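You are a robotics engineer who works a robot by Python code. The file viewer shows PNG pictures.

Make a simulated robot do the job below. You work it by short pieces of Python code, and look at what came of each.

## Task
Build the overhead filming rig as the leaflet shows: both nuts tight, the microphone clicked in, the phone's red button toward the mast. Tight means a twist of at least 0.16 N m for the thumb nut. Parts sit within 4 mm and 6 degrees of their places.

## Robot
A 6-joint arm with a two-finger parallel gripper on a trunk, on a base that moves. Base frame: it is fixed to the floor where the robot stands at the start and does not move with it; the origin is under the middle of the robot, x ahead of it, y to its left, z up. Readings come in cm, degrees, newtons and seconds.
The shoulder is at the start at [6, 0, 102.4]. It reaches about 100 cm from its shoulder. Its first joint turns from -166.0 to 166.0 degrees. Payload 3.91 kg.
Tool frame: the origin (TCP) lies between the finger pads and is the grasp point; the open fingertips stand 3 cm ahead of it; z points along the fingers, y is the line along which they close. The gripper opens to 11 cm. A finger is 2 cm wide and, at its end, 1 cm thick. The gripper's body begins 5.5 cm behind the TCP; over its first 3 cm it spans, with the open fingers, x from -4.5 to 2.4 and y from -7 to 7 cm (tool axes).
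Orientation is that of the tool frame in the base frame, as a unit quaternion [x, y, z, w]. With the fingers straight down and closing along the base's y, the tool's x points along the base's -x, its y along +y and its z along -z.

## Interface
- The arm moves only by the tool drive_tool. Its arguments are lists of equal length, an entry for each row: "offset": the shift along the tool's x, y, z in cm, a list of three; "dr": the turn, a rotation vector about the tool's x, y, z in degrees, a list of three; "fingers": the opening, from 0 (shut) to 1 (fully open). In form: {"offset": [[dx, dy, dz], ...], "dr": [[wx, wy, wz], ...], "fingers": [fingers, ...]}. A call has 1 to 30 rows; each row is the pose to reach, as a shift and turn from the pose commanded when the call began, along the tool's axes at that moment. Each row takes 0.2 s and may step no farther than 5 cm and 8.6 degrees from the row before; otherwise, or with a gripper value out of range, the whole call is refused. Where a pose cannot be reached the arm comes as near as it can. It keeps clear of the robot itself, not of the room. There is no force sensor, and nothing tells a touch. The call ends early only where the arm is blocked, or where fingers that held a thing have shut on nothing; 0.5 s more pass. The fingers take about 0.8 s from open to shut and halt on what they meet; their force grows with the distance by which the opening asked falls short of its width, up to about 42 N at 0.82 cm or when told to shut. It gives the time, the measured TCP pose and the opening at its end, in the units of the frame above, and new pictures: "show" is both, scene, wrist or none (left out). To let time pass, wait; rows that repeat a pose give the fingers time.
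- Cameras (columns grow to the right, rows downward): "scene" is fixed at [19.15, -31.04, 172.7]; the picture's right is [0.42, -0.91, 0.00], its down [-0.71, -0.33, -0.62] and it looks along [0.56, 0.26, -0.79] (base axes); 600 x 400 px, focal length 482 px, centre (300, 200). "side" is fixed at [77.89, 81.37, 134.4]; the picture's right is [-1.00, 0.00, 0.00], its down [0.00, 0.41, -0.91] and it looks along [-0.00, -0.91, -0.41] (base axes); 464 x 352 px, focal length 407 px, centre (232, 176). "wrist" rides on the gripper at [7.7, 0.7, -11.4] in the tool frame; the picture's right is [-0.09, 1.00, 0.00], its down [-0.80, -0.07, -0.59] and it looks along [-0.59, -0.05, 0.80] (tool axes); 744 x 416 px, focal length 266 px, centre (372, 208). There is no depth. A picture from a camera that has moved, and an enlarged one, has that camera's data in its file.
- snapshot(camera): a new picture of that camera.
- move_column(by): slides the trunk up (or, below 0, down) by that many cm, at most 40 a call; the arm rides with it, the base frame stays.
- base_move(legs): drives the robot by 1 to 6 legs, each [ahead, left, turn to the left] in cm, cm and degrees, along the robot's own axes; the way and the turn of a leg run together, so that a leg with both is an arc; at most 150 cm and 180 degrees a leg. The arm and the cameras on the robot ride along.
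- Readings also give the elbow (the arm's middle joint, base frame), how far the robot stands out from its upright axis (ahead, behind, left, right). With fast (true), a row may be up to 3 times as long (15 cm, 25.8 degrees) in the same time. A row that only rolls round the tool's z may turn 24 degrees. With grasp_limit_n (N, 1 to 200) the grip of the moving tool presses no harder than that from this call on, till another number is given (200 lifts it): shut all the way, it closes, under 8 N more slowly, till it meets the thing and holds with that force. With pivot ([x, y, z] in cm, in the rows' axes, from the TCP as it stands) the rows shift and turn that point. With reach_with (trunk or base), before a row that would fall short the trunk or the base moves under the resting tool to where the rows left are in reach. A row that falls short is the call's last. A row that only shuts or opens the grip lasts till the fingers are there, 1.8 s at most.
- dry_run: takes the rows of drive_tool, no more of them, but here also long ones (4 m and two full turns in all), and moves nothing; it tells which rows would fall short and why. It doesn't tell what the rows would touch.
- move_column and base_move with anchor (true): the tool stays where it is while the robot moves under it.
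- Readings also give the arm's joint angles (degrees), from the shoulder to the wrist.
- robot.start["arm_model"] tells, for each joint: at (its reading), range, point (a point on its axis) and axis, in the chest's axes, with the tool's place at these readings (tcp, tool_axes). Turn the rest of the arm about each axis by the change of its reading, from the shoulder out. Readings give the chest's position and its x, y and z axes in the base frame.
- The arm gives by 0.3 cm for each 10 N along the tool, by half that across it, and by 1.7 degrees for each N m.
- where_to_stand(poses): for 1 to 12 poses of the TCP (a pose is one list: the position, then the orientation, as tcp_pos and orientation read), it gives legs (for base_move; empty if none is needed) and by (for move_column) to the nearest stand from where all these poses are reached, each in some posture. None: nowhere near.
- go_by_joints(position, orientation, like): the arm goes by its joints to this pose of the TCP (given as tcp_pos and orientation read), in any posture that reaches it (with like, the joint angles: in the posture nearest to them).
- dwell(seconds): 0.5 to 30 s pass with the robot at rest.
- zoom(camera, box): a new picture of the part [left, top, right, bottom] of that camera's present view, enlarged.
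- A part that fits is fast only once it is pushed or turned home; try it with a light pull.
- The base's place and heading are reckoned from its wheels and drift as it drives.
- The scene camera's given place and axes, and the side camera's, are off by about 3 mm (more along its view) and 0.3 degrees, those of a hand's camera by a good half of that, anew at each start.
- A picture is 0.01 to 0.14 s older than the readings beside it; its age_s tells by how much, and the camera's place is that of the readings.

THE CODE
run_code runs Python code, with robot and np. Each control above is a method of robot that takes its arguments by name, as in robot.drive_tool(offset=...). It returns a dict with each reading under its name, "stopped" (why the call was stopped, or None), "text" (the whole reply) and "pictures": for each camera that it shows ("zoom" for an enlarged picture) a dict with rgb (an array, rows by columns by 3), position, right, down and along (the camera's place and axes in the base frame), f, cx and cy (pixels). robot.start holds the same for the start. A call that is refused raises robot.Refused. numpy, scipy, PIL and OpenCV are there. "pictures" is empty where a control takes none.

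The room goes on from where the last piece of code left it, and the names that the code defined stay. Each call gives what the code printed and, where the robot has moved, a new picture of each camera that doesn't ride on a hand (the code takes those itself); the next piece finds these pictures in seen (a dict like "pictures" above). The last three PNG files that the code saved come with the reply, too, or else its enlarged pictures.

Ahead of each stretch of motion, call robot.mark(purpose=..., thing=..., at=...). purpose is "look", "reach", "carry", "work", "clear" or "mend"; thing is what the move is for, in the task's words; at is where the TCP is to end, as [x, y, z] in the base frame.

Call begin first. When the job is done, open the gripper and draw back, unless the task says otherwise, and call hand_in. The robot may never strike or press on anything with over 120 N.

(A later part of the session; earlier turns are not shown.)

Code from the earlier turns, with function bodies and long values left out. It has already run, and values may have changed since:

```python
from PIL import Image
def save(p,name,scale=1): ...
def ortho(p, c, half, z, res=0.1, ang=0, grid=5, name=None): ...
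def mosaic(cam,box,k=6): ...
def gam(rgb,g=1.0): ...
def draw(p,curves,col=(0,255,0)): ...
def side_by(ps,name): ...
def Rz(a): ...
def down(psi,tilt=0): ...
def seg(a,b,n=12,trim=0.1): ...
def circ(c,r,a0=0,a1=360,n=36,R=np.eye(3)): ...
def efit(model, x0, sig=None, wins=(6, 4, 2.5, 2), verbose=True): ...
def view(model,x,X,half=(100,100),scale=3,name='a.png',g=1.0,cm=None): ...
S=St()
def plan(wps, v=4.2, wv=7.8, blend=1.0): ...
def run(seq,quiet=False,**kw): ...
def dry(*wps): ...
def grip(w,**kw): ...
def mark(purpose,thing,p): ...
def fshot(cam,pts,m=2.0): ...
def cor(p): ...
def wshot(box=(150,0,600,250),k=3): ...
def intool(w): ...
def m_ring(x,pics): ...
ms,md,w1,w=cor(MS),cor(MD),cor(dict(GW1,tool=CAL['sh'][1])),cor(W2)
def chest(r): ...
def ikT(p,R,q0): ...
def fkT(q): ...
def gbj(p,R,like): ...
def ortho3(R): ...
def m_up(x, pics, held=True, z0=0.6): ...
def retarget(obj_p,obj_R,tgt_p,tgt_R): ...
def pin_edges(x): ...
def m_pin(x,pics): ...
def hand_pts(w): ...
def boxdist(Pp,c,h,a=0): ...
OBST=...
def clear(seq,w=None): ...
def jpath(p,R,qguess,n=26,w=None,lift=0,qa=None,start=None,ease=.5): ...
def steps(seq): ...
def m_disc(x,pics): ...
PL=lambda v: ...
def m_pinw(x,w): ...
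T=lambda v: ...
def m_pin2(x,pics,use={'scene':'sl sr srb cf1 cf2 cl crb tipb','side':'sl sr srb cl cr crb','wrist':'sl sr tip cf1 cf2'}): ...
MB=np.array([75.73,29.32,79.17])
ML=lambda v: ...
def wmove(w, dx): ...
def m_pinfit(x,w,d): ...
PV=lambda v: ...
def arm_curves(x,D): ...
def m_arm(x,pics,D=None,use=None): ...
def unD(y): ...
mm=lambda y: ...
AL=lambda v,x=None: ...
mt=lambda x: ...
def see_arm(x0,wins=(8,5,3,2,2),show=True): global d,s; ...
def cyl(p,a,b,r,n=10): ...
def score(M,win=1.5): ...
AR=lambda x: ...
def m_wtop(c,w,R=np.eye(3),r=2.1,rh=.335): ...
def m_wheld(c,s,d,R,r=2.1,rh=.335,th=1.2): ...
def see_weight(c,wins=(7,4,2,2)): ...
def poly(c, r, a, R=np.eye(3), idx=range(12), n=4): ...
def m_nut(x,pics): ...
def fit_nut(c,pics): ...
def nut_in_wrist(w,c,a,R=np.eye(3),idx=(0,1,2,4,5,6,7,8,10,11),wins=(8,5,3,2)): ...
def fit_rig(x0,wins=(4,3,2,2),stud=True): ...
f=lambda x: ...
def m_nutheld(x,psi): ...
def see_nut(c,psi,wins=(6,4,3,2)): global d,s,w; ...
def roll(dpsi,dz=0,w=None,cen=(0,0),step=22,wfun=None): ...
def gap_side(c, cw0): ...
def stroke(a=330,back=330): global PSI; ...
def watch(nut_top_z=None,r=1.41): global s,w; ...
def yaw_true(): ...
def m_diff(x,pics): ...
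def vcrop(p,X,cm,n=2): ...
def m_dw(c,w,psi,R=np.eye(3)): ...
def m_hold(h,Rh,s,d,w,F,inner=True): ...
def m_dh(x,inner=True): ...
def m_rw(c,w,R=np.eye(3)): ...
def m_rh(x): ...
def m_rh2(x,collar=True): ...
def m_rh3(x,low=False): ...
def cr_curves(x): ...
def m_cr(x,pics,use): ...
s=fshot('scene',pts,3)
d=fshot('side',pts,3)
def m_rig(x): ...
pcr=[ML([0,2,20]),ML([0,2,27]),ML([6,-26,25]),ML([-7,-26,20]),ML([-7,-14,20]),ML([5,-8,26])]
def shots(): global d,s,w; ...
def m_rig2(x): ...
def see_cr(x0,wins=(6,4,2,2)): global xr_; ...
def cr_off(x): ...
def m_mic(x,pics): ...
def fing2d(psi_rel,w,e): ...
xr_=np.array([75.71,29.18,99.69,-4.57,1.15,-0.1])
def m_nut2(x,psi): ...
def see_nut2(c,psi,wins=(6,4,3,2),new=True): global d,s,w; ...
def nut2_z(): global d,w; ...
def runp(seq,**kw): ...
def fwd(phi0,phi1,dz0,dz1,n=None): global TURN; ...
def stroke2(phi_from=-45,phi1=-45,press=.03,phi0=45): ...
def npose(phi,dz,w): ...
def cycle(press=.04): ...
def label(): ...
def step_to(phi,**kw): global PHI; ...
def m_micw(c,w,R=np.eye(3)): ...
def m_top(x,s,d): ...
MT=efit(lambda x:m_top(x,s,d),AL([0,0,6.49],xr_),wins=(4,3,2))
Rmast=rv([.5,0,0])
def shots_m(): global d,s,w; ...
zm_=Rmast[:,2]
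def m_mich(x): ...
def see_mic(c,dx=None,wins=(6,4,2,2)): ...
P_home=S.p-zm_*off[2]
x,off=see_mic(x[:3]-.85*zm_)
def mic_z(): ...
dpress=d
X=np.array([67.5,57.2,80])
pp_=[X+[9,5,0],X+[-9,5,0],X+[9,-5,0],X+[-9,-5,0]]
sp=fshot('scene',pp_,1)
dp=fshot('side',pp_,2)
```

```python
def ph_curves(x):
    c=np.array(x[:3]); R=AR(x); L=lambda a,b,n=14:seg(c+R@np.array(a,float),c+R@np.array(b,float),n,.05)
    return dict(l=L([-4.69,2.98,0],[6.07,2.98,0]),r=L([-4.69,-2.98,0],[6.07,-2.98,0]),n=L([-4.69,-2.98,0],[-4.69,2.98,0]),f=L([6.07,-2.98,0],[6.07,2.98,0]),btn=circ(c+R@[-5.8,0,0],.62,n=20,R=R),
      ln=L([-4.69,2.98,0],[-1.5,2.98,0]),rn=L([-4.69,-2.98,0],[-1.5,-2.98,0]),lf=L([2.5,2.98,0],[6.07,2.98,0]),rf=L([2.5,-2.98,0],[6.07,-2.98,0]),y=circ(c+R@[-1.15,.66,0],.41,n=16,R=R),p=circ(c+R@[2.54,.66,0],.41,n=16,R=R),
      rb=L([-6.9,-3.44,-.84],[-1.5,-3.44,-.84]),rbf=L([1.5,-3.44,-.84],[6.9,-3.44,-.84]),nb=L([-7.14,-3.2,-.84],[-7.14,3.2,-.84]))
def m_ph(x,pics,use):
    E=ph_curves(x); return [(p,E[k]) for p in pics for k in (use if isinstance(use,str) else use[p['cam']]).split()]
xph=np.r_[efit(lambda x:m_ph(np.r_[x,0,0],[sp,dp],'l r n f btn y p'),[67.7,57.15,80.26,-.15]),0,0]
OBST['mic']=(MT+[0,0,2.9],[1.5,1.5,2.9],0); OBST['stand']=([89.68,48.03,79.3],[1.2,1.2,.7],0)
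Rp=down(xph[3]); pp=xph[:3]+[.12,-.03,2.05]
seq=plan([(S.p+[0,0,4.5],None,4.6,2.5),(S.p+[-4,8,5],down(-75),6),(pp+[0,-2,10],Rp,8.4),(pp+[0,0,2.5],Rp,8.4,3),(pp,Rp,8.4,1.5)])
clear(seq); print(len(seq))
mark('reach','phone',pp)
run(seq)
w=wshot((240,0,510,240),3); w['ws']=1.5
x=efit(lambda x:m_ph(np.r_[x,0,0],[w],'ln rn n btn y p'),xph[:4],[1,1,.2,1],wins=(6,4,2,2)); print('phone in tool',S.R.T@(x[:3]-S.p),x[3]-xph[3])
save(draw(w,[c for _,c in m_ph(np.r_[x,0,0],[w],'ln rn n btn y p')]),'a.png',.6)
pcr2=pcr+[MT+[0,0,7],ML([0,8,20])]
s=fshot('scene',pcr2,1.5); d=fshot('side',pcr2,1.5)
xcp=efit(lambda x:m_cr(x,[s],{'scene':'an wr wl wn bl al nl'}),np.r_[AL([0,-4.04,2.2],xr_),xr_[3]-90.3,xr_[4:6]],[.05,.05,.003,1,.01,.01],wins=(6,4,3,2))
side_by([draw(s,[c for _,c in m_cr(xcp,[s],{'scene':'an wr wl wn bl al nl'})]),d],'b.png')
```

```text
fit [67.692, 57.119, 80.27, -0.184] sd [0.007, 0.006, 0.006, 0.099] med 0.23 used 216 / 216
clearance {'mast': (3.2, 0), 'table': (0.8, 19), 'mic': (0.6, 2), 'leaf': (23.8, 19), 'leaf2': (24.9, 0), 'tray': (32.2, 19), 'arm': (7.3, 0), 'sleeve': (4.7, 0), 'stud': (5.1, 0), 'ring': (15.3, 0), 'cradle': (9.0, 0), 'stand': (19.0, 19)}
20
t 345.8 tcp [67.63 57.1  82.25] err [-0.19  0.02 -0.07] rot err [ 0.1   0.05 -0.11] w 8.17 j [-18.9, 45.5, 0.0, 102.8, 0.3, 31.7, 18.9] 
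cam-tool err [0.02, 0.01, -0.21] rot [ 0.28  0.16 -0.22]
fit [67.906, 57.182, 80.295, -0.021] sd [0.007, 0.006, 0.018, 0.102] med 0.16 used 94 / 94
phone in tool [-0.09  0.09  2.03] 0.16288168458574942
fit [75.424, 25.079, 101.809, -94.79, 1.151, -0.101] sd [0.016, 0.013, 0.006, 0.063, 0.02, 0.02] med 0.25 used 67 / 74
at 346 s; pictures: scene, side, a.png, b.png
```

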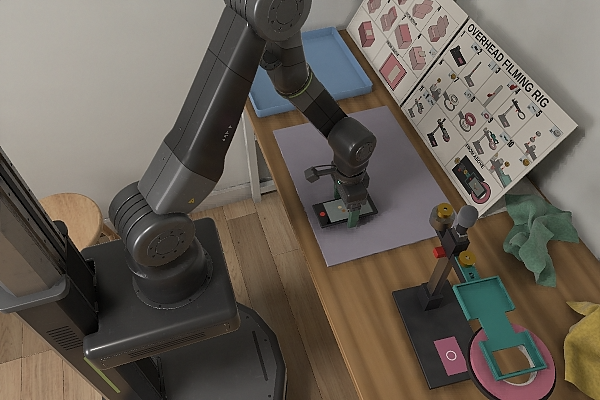

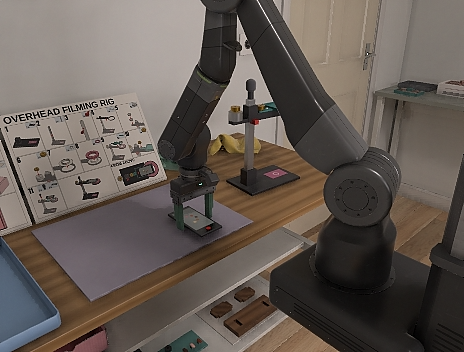

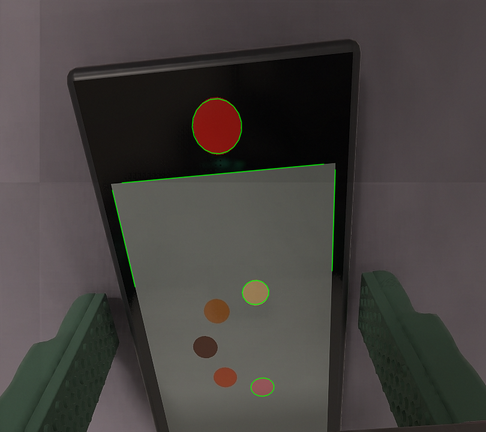

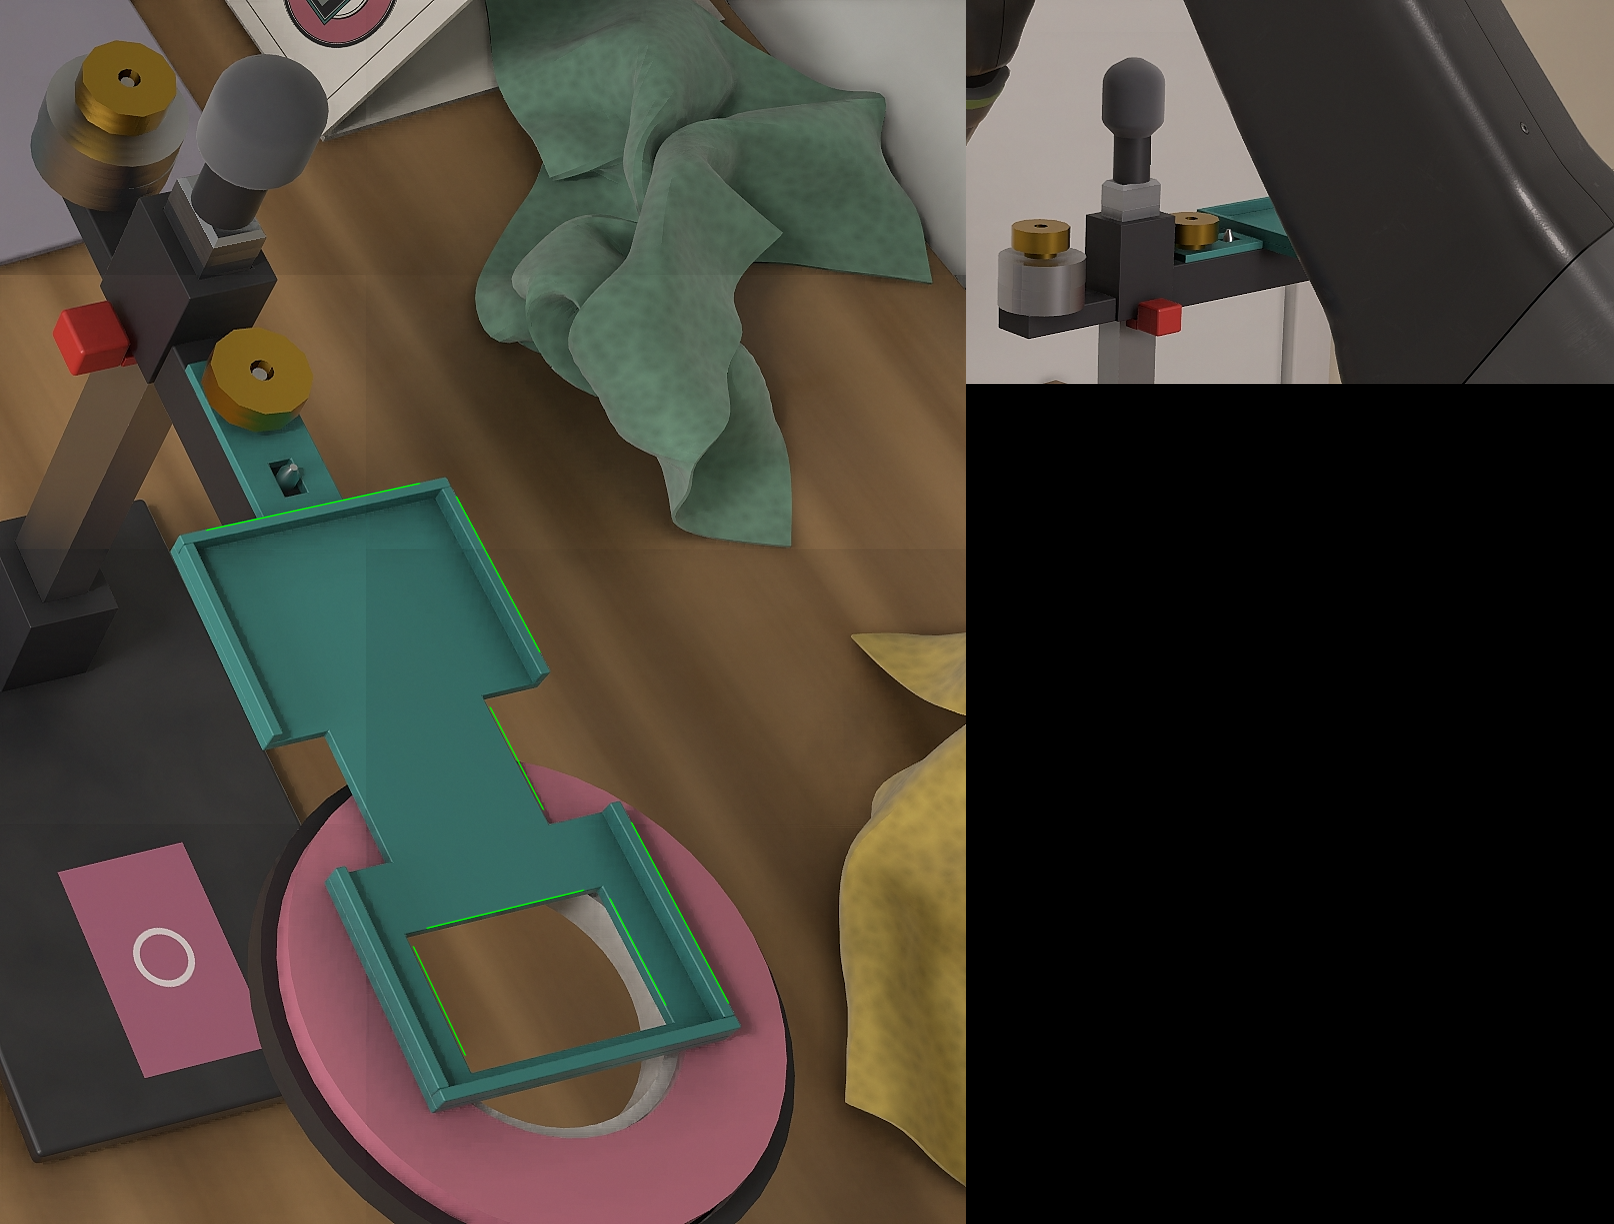

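```python
S_cr=s
grip(0,grasp_limit_n=25); assert 6.7<S.r['width']<7.1
w=wshot((240,0,510,240),3); w['ws']=1.5
x=efit(lambda x:m_ph(np.r_[x,0,0],[w],'ln rn n btn y p'),x,[1,1,.2,1],wins=(6,4,2,2)); p_t=S.R.T@(x[:3]-S.p); print(p_t)
Rq=AR(xcp)@down(0); tgt=AL([11.5,0,.9+.9+.7],xcp); pq=tgt+[.08,.12,0]-Rq@p_t
seq=plan([(S.p+[0,0,4],None,None,2.5),((62,42,101),down(-15),None),((62,23,109),down(-65),None),(pq+[-1,-.5,2.5],Rq,None),(pq+[0,0,1.2],Rq,None,2.2),(pq,Rq,None,1.2)],v=3.8,wv=7)
DP=np.vstack([seg([7.2,sy*3.5,z],[-7.2,sy*3.5,z],16,0) for sy in(1,.5,0,-.5,-1) for z in (2,3)])
cl={k:round(min(boxdist(p+DP@R.T,np.array(OBST[k][0]),np.array(OBST[k][1]),OBST[k][2]) for p,R,_ in seq),1) for k in ('mast','stud','sleeve','mic')}; print(cl); clear(seq,7); assert min(cl.values())>3
mark('carry','phone',pq-[0,0,1.2])
run(seq)
def shots():
    global w,s,d
    w=wshot((240,0,510,240),3); w['ws']=1.5; s=fshot('scene',pcr,1.5); d=fshot('side',pcr,1.5)
shots(); x0=np.r_[tgt,xcp[3:]]
UP={'scene':'btn n rn f rf lf rb rbf','side':'btn nb rb n'}
UK={'scene':'abr bbr an','side':'abr bbr abn'}
view(m_ph(x0,[s],UP)+m_cr(xcp,[s],UK),None,tgt,cm=(9,10),name='a.png',g=.7)
view(m_ph(x0,[d],UP)+m_cr(xcp,[d],UK),None,tgt,cm=(9,3.5),name='b.png',g=.7)
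save(draw(w,[c for _,c in m_cr(xcp,[w],{'wrist':'ain an al ar'})]),'c.png',.7)
```

```text
t 347.0 tcp [67.61 57.07 82.28] err [-0.21 -0.02 -0.04] rot err [ 0.16  0.2  -0.11] w 7.08 j [-18.8, 45.5, 0.0, 102.8, 0.3, 31.8, 18.8] 
cam-tool err [-0.0, -0.02, -0.17] rot [ 0.26  0.22 -0.2 ]
fit [67.9, 57.095, 80.253, -0.118] sd [0.008, 0.007, 0.019, 0.108] med 0.17 used 94 / 94
[-0.09  0.01  2.07]
{'mast': np.float64(5.1), 'stud': np.float64(4.1), 'sleeve': np.float64(4.7), 'mic': np.float64(4.4)}
clearance {'mast': (7.8, 16), 'table': (1.4, 0), 'mic': (5.3, 22), 'leaf': (23.8, 0), 'leaf2': (27.7, 0), 'tray': (32.9, 0), 'arm': (2.6, 22), 'sleeve': (7.3, 16), 'stud': (7.6, 12), 'ring': (2.3, 22), 'cradle': (0.5, 22), 'stand': (19.2, 0)}
t 352.7 tcp [ 74.37  13.61 105.97] err [-0.16 -0.13 -0.18] rot err [ 0.29 -0.03 -0.01] w 7.08 j [30.7, 42.5, 0.0, 56.9, 1.3, 81.2, 63.9] 
cam-tool err [-0.24, 0.07, -0.13] rot [ 0.23  0.08 -0.06]
at 353 s; pictures: scene, side, a.png, b.png, c.png
```

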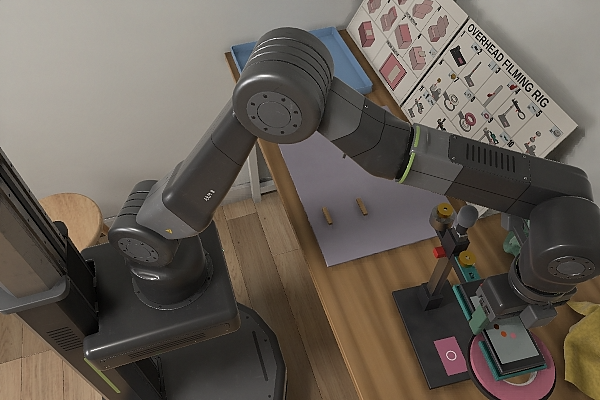

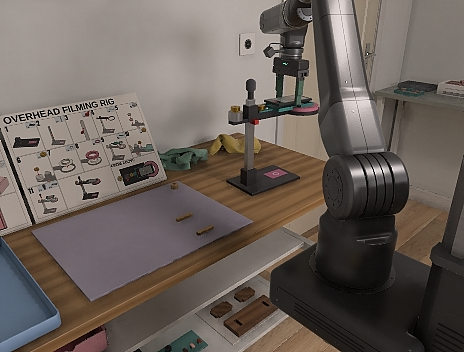

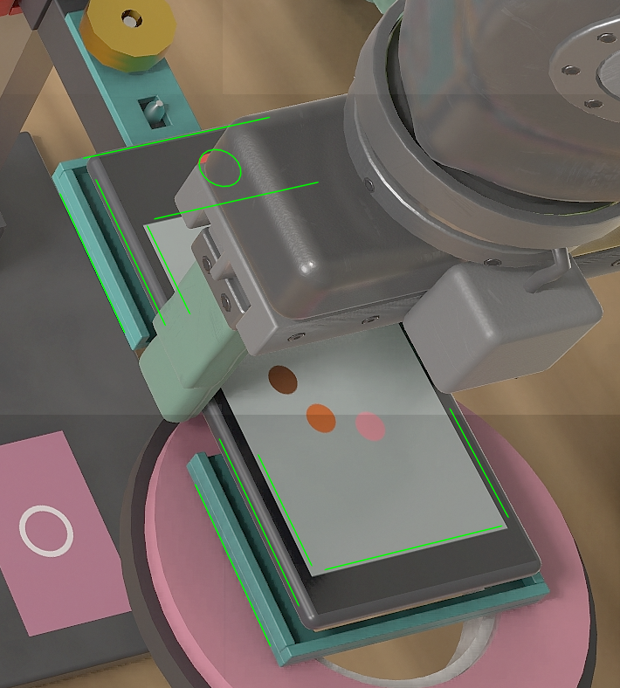

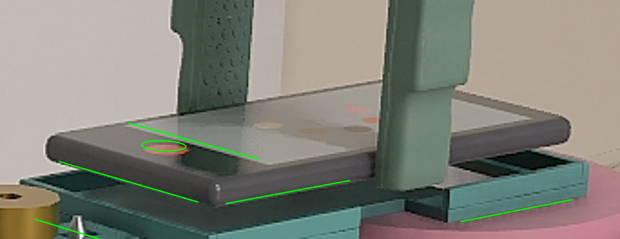

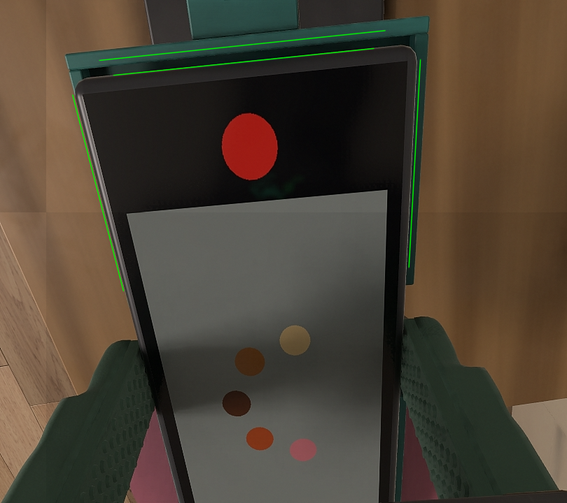

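```python
def m_phfit(x,low=False):
    F=wmove(w,np.r_[x[6:9],0,0,x[9]]); E=ph_curves(x[:6]); K=cr_curves(xcp); c=np.array(x[:3]); R=AR(x)
    M=[(s,E[k]) for k in 'f rf lf p'.split()]+[(s,seg(c+R@[-4.69,-2.98,0],c+R@[-2.8,-2.98,0],8)),(d,E['btn']),(d,seg(c+R@[-6.8,3.44,-.06],c+R@[-1.5,3.44,-.06],14)),(d,seg(c+R@[1.5,3.44,-.06],c+R@[6.5,3.44,-.06],14))]
    M+=[(w,F(E[k])) for k in 'ln rn n btn y p'.split()]+[(w,F(K[k])) for k in 'ain al ar'.split()]+[(w,F(seg(AL([2.9,sy*1.2,.4],xcp),AL([3.7,sy*1.2,.4],xcp),5))) for sy in (1,-1)]
    return M
def see_ph(x0,wins=(7,4,3,2)):
    x=efit(m_phfit,x0,[1,1,1,1,.5,.5,.5,.5,.15,.3],wins=wins); off=AR(xcp).T@(x[:3]-AL([11.5,0,1.3],xcp))
    print('phone - seat (along, across, up)',off.round(3).tolist(),'yaw',x[3]-xcp[3],'tilt',x[4:6]-xcp[4:6])
    save(draw(w,[c for p,c in m_phfit(x) if p is w]),'a.png',.7); view([m for m in m_phfit(x) if m[0] is d],None,x[:3],cm=(9,3.5),name='b.png',g=.7); return x,off
x,off=see_ph(np.r_[x0+[-.12,-.15,-.1,0,.2,0],-.2,-.27,-.1,0])
assert abs(off[:2]).max()<.5
p,R=retarget(x[:3],Rz(x[3]),AL([11.5,0,1.3+.5+.2],xcp),Rz(xcp[3]))
dl=p-S.p; run([(S.p+dl*[1,1,.5],R,0),(p,R,0)]); shots()
x0=x.copy(); x0[:3]=AL([11.5,0,2.0],xcp); x0[3]=xcp[3]; x,off=see_ph(x0)
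```

```text
fit [74.376, 13.514, 103.958, -94.937, 1.203, 0.069, -0.163, -0.173, -0.107, -0.214] sd [0.007, 0.006, 0.011, 0.076, 0.11, 0.162, 0.009, 0.007, 0.017, 0.09] med 0.2 used 250 / 254
phone - seat (along, across, up) [0.067, -0.079, 1.083] yaw -0.1469976188835318 tilt [0.05 0.17]
t 353.3 tcp [ 74.46  13.75 105.72] err [-0.16 -0.06 -0.04] rot err [ 0.44  0.03 -0.15] w 7.08 j [30.6, 42.7, 0.0, 57.0, 1.3, 80.9, 64.0] 
cam-tool err [-0.19, -0.02, -0.07] rot [ 0.31  0.04 -0.18]
fit [74.482, 13.601, 103.688, -94.856, 1.243, 0.098, -0.14, -0.158, -0.005, -0.232] sd [0.006, 0.006, 0.01, 0.068, 0.106, 0.139, 0.008, 0.006, 0.016, 0.081] med 0.09 used 250 / 254
phone - seat (along, across, up) [-0.023, 0.02, 0.811] yaw -0.06513181516912425 tilt [0.09 0.2 ]
at 353 s; pictures: scene, side, a.png, b.png
```

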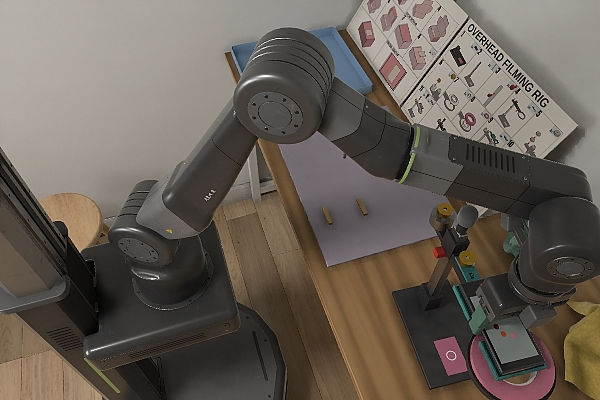

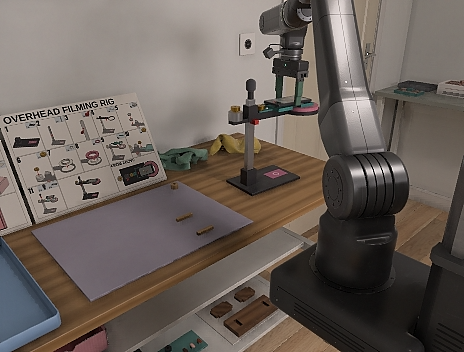

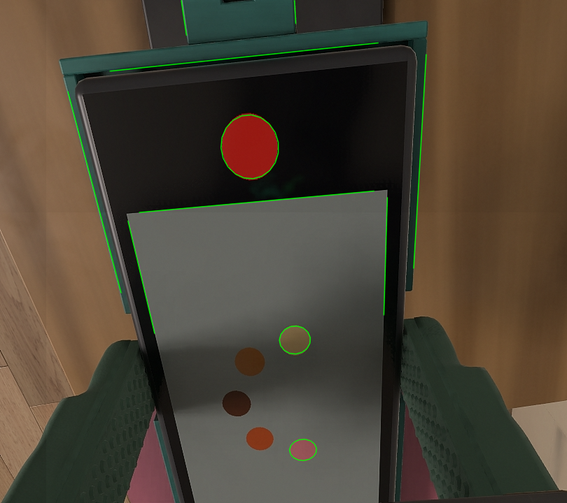

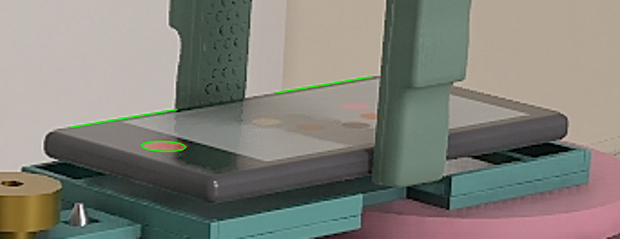

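```python
ac=AR(xcp)[:,2]
run([(S.p-ac*z,S.R,0) for z in (.25,.5,.72,.85)]); shots()
x0=x.copy(); x0[:3]-=.82*ac; x,off=see_ph(x0)
```

```text
t 354.4 tcp [ 74.36  13.93 104.89] err [-0.26  0.11 -0.02] rot err [ 0.34  0.08 -0.26] w 7.08 j [30.5, 43.0, 0.0, 57.9, 1.2, 79.7, 64.1] 
cam-tool err [-0.16, 0.06, -0.02] rot [ 0.21  0.05 -0.22]
fit [74.468, 13.701, 102.832, -94.935, 1.188, 0.051, -0.156, -0.08, -0.027, -0.333] sd [0.008, 0.008, 0.012, 0.078, 0.116, 0.163, 0.01, 0.01, 0.016, 0.091] med 0.23 used 249 / 254
phone - seat (along, across, up) [-0.104, -0.002, -0.047] yaw -0.14431893239776628 tilt [0.04 0.15]
at 354 s; pictures: scene, side, a.png, b.png
```

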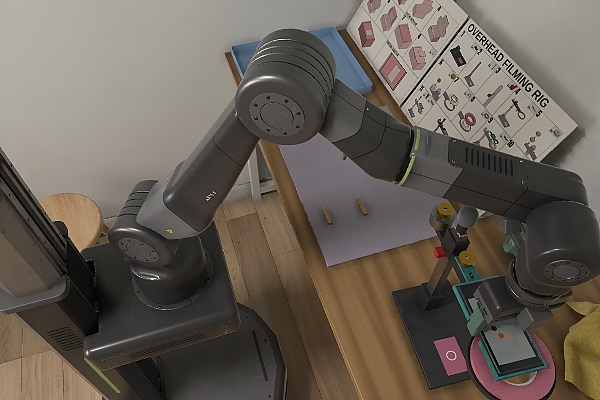

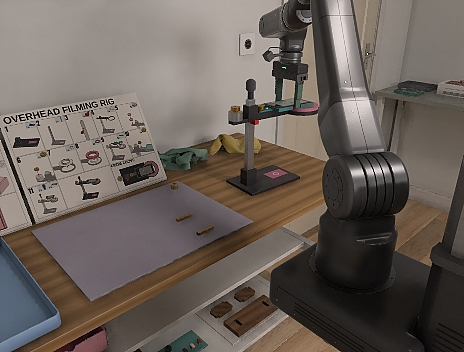

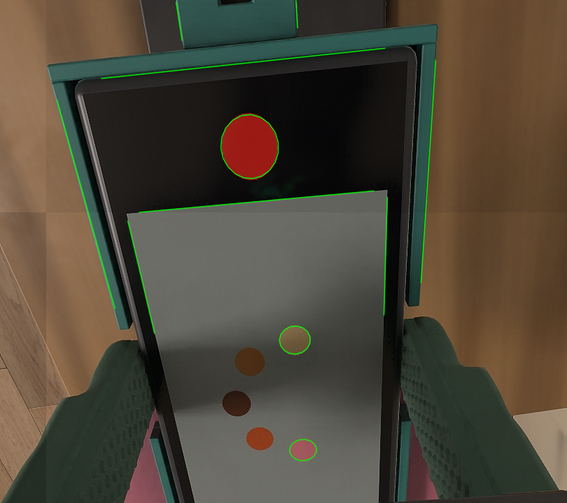

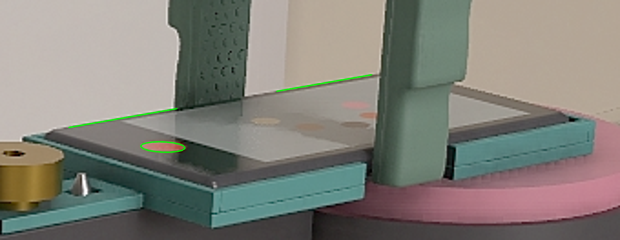

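```python
pe=np.array([57,31,118.])
mark('clear','phone',pe)
grip(8.6,grasp_limit_n=200)
seq=plan([(S.p+[0,0,4],None,8.6,2.5),(S.p+[-12,1,10],down(-70),10),(pe,down(-40),11)])
clear(seq[2:]); run(seq)
pall=[ML([7,9,-1]),ML([-7,9,-1]),ML([7,-18,-1]),ML([-7,-18,-1]),MT+[0,0,7],ML([0,9,26]),ML([7,-28,22]),ML([-7,-28,20])]
s=fshot('scene',pall,1.5); d=fshot('side',pall,1.5)
save(s,'a.png',.9); save(d,'b.png',1.6)
xf=efit(lambda x:m_arm(x,[s,d],use={'scene':'so1 so2 sb- tb-','side':'so0 so1 teb tb- bb- sv2 sv0'})+[(s,circ(AL([0,-21.03,0],x),6.5,120,225,30,AR(x)))],xr_,wins=(5,3,2))
xc=efit(lambda x:m_cr(x,[s,d],{'scene':'tl an abr bbr bbf','side':'abr bbr tbr'}),xcp,[1,1,1,2,.5,.2],wins=(5,3,2))
xq=efit(lambda x:m_ph(x,[s,d],{'scene':'l r n f btn y p','side':'btn'}),np.r_[x[:6]],[1,1,1,2,.5,.5],wins=(5,3,2))
Ra_=AR(xf)
print('arm over mast foot',xf[:3]-MB,'\ncradle off',Ra_.T@(xc[:3]-AL([0,-4,2.2],xf)),xc[3]+90-xf[3],'\nphone off',Ra_.T@(xq[:3]-AL([0,-15.5,3.5],xf)),xq[3]+90-xf[3],xq[4:]-xf[4:])
mic_z(); label()
MS4=cor(mosaic('scene',[270,95,470,275])); ortho(MS4,(76,62),(20,21),78.9,res=0.07,grid=0,name='c.png');
```

```text
t 355.2 tcp [ 74.33  13.9  104.89] err [-0.29  0.08 -0.02] rot err [ 0.34  0.08 -0.26] w 8.54 j [30.5, 43.0, 0.0, 57.9, 1.2, 79.8, 64.0] 
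clearance {'mast': (12.1, 4), 'table': (28.0, 0), 'mic': (8.1, 0), 'leaf': (37.0, 0), 'leaf2': (33.9, 0), 'tray': (67.1, 8), 'arm': (4.9, 0), 'sleeve': (12.4, 1), 'stud': (14.1, 5), 'ring': (5.7, 0), 'cradle': (3.9, 0), 'stand': (42.8, 0)}
t 358.6 tcp [ 56.91  31.06 117.97] err [-0.09  0.06 -0.03] rot err [ 0.01 -0.11 -0.07] w 10.94 j [20.6, 6.4, 0.0, 87.2, -0.1, 86.3, 19.5] 
fit [75.726, 29.124, 99.66, -4.589, 1.179, 0.312] sd [0.012, 0.013, 0.01, 0.048, 0.087, 0.18] med 0.2 used 118 / 136
fit [75.34, 25.123, 101.861, -94.615, 1.558, 0.207] sd [0.02, 0.014, 0.022, 0.097, 0.182, 0.464] med 0.27 used 89 / 92
fit [74.437, 13.703, 102.807, -94.883, 1.102, 0.157] sd [0.014, 0.008, 0.024, 0.106, 0.188, 0.186] med 0.23 used 128 / 128
arm over mast foot [-0.   -0.2  20.49] 
cradle off [-0.08  0.03  0.08] -0.02521984677715494 
phone off [-0.07  0.09 -0.04] -0.29364622704320453 [-0.08 -0.15]
mic [0.035, -0.005] mast [0.029, 0.015]
  label [-0. -0. -0.]
at 359 s; pictures: scene, side, a.png, b.png, c.png
```

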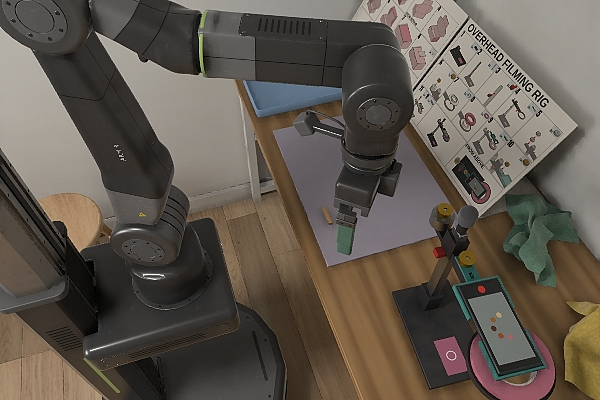

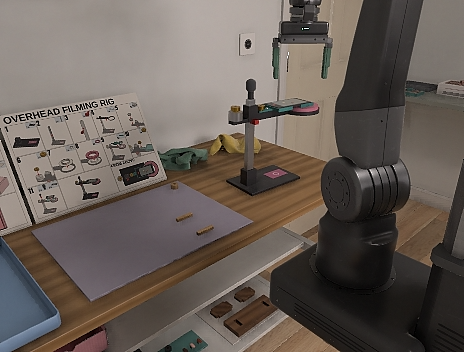

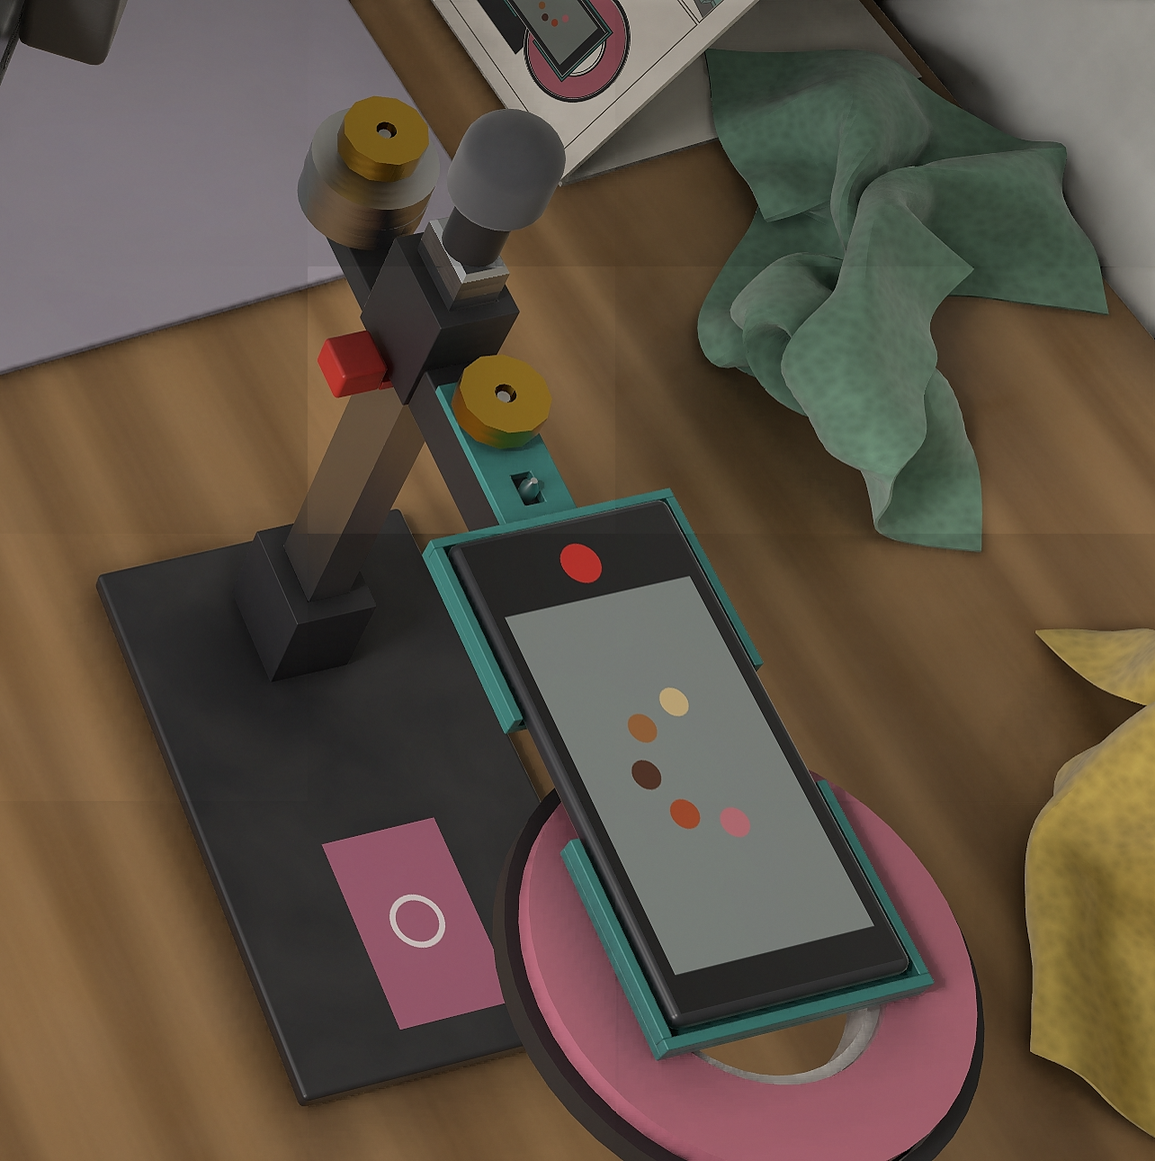

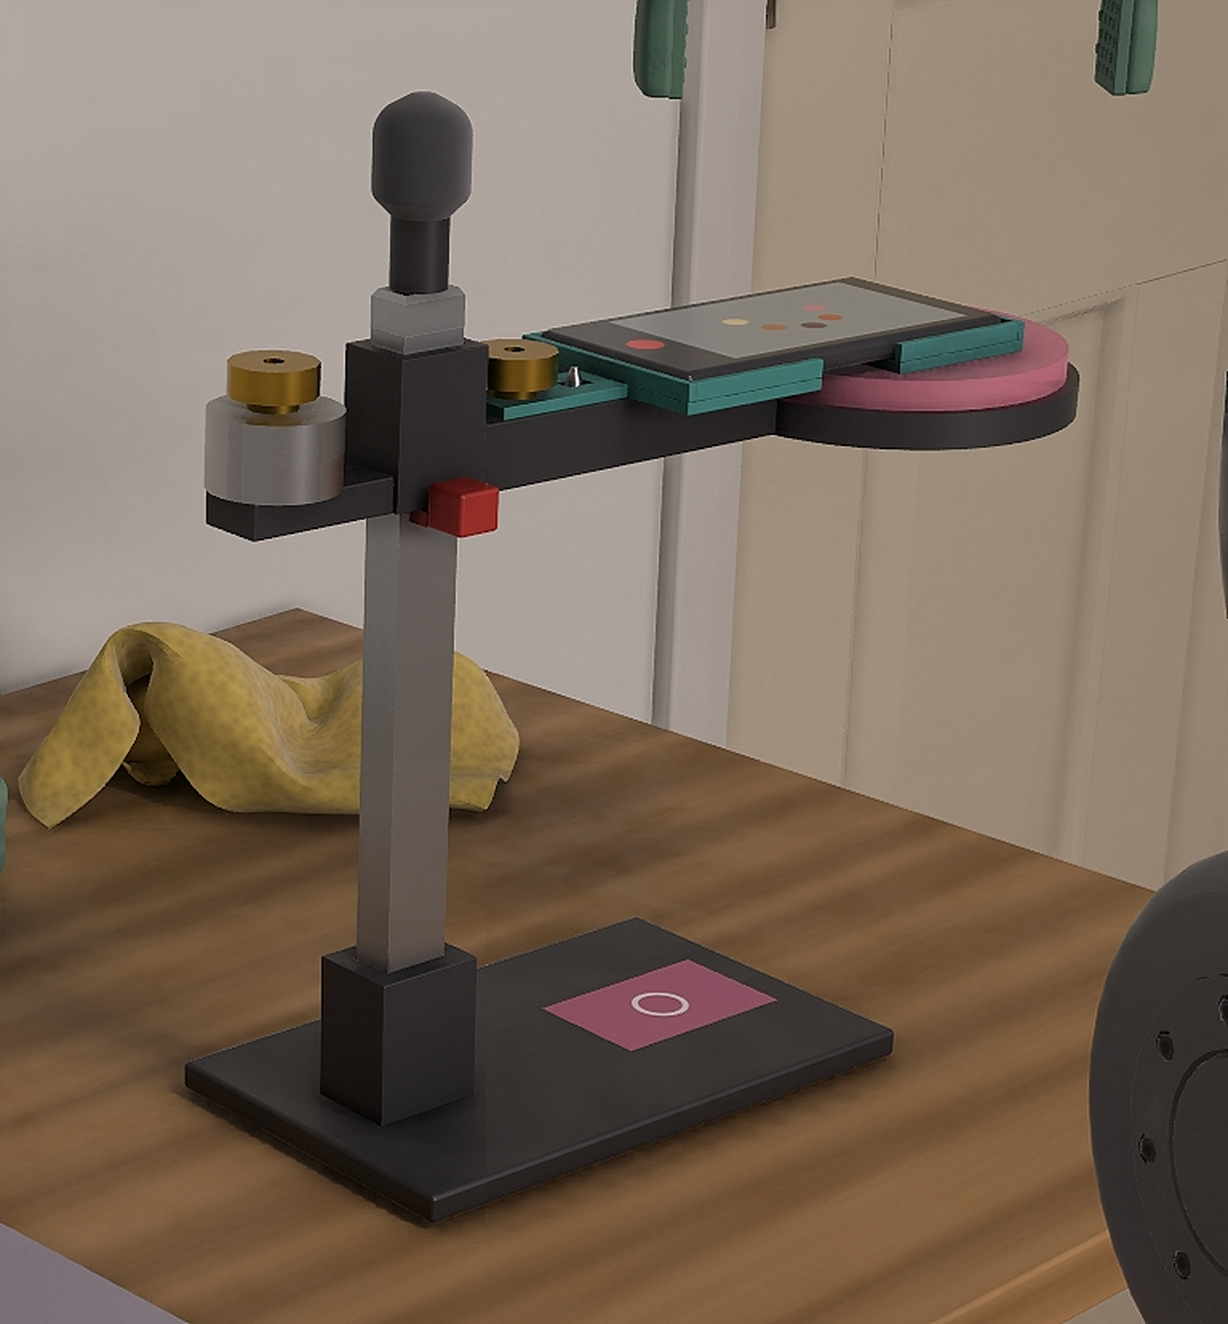

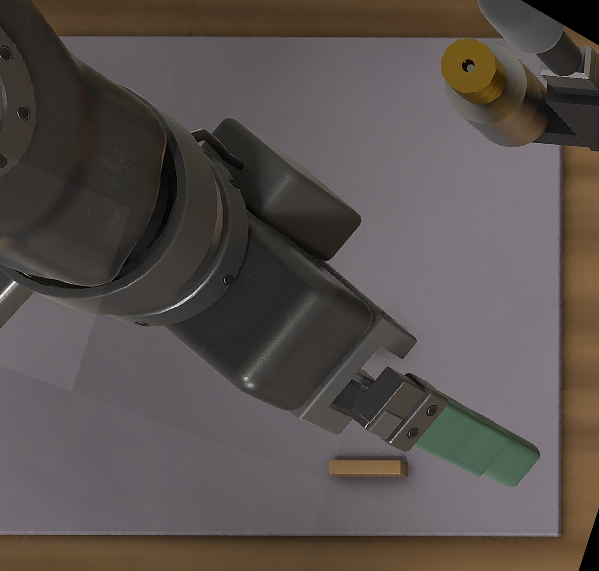

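```python
from PIL import Image
for cam in ("scene","side"):
    r = robot.snapshot(camera=cam)
    im = Image.fromarray(np.asarray(r["pictures"][cam]["rgb"]).astype("uint8"))
    im.resize((im.width*2, im.height*2), Image.LANCZOS).save(f"/tmp/last_{cam}.png")
print(r["text"])
```

```text
taken
at 359 s; pictures: last_scene.png, last_side.png
```

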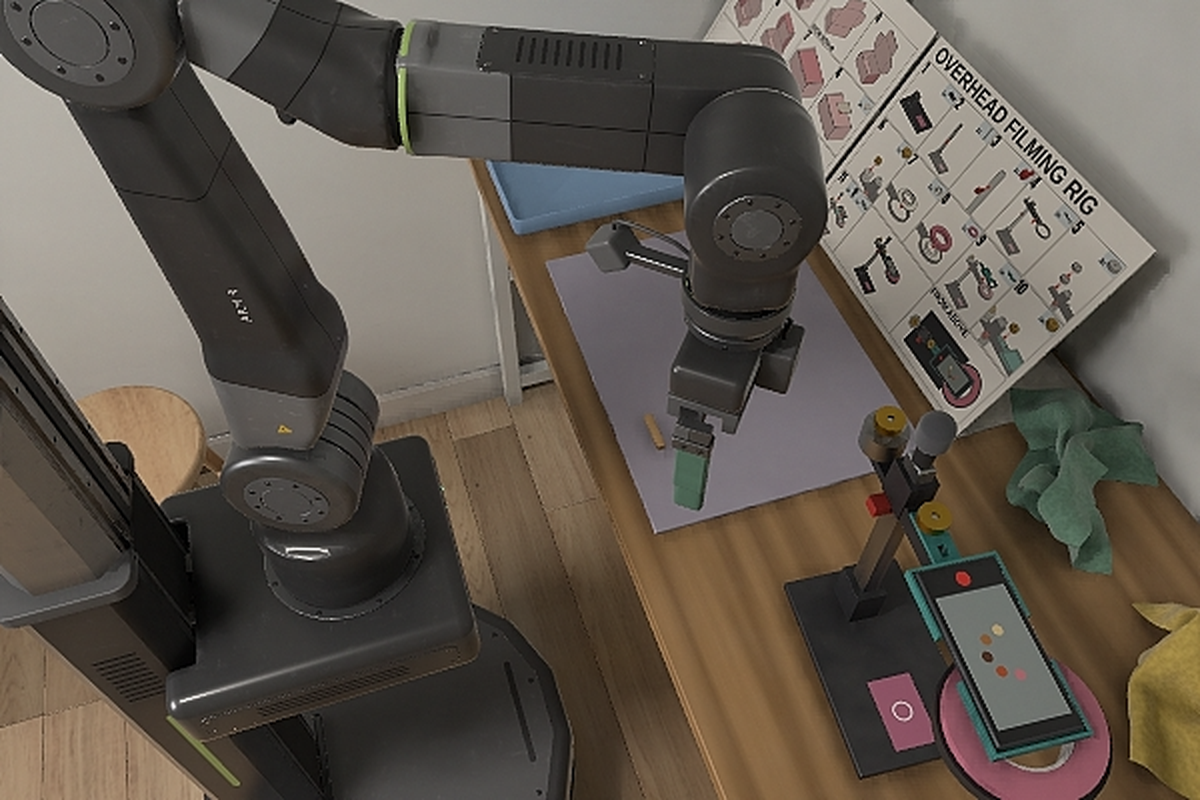

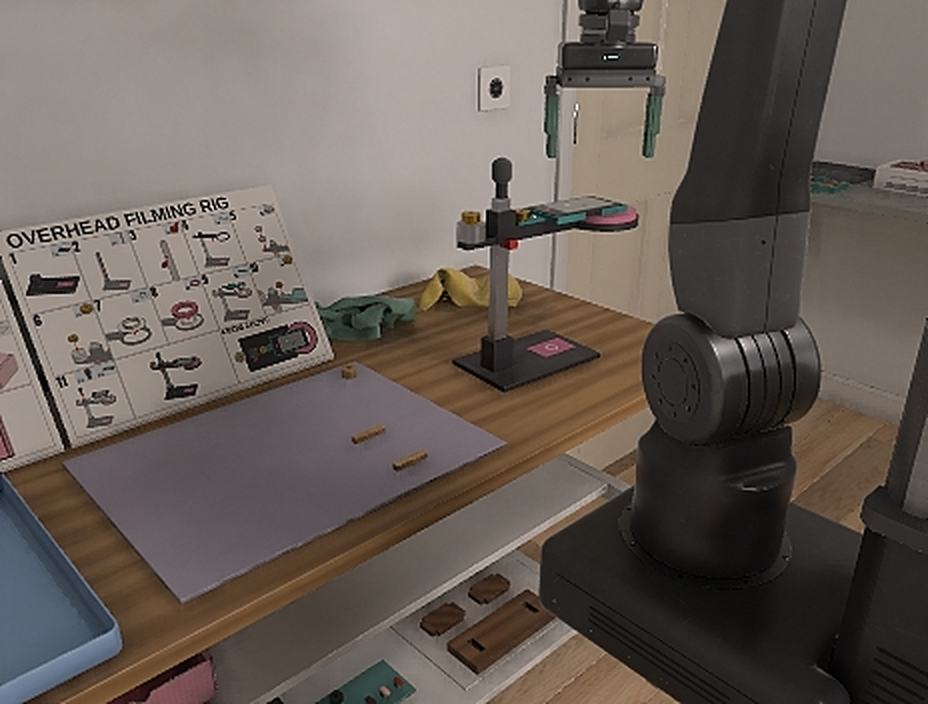

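Request:
hand_in()

```text
Handed in.
```

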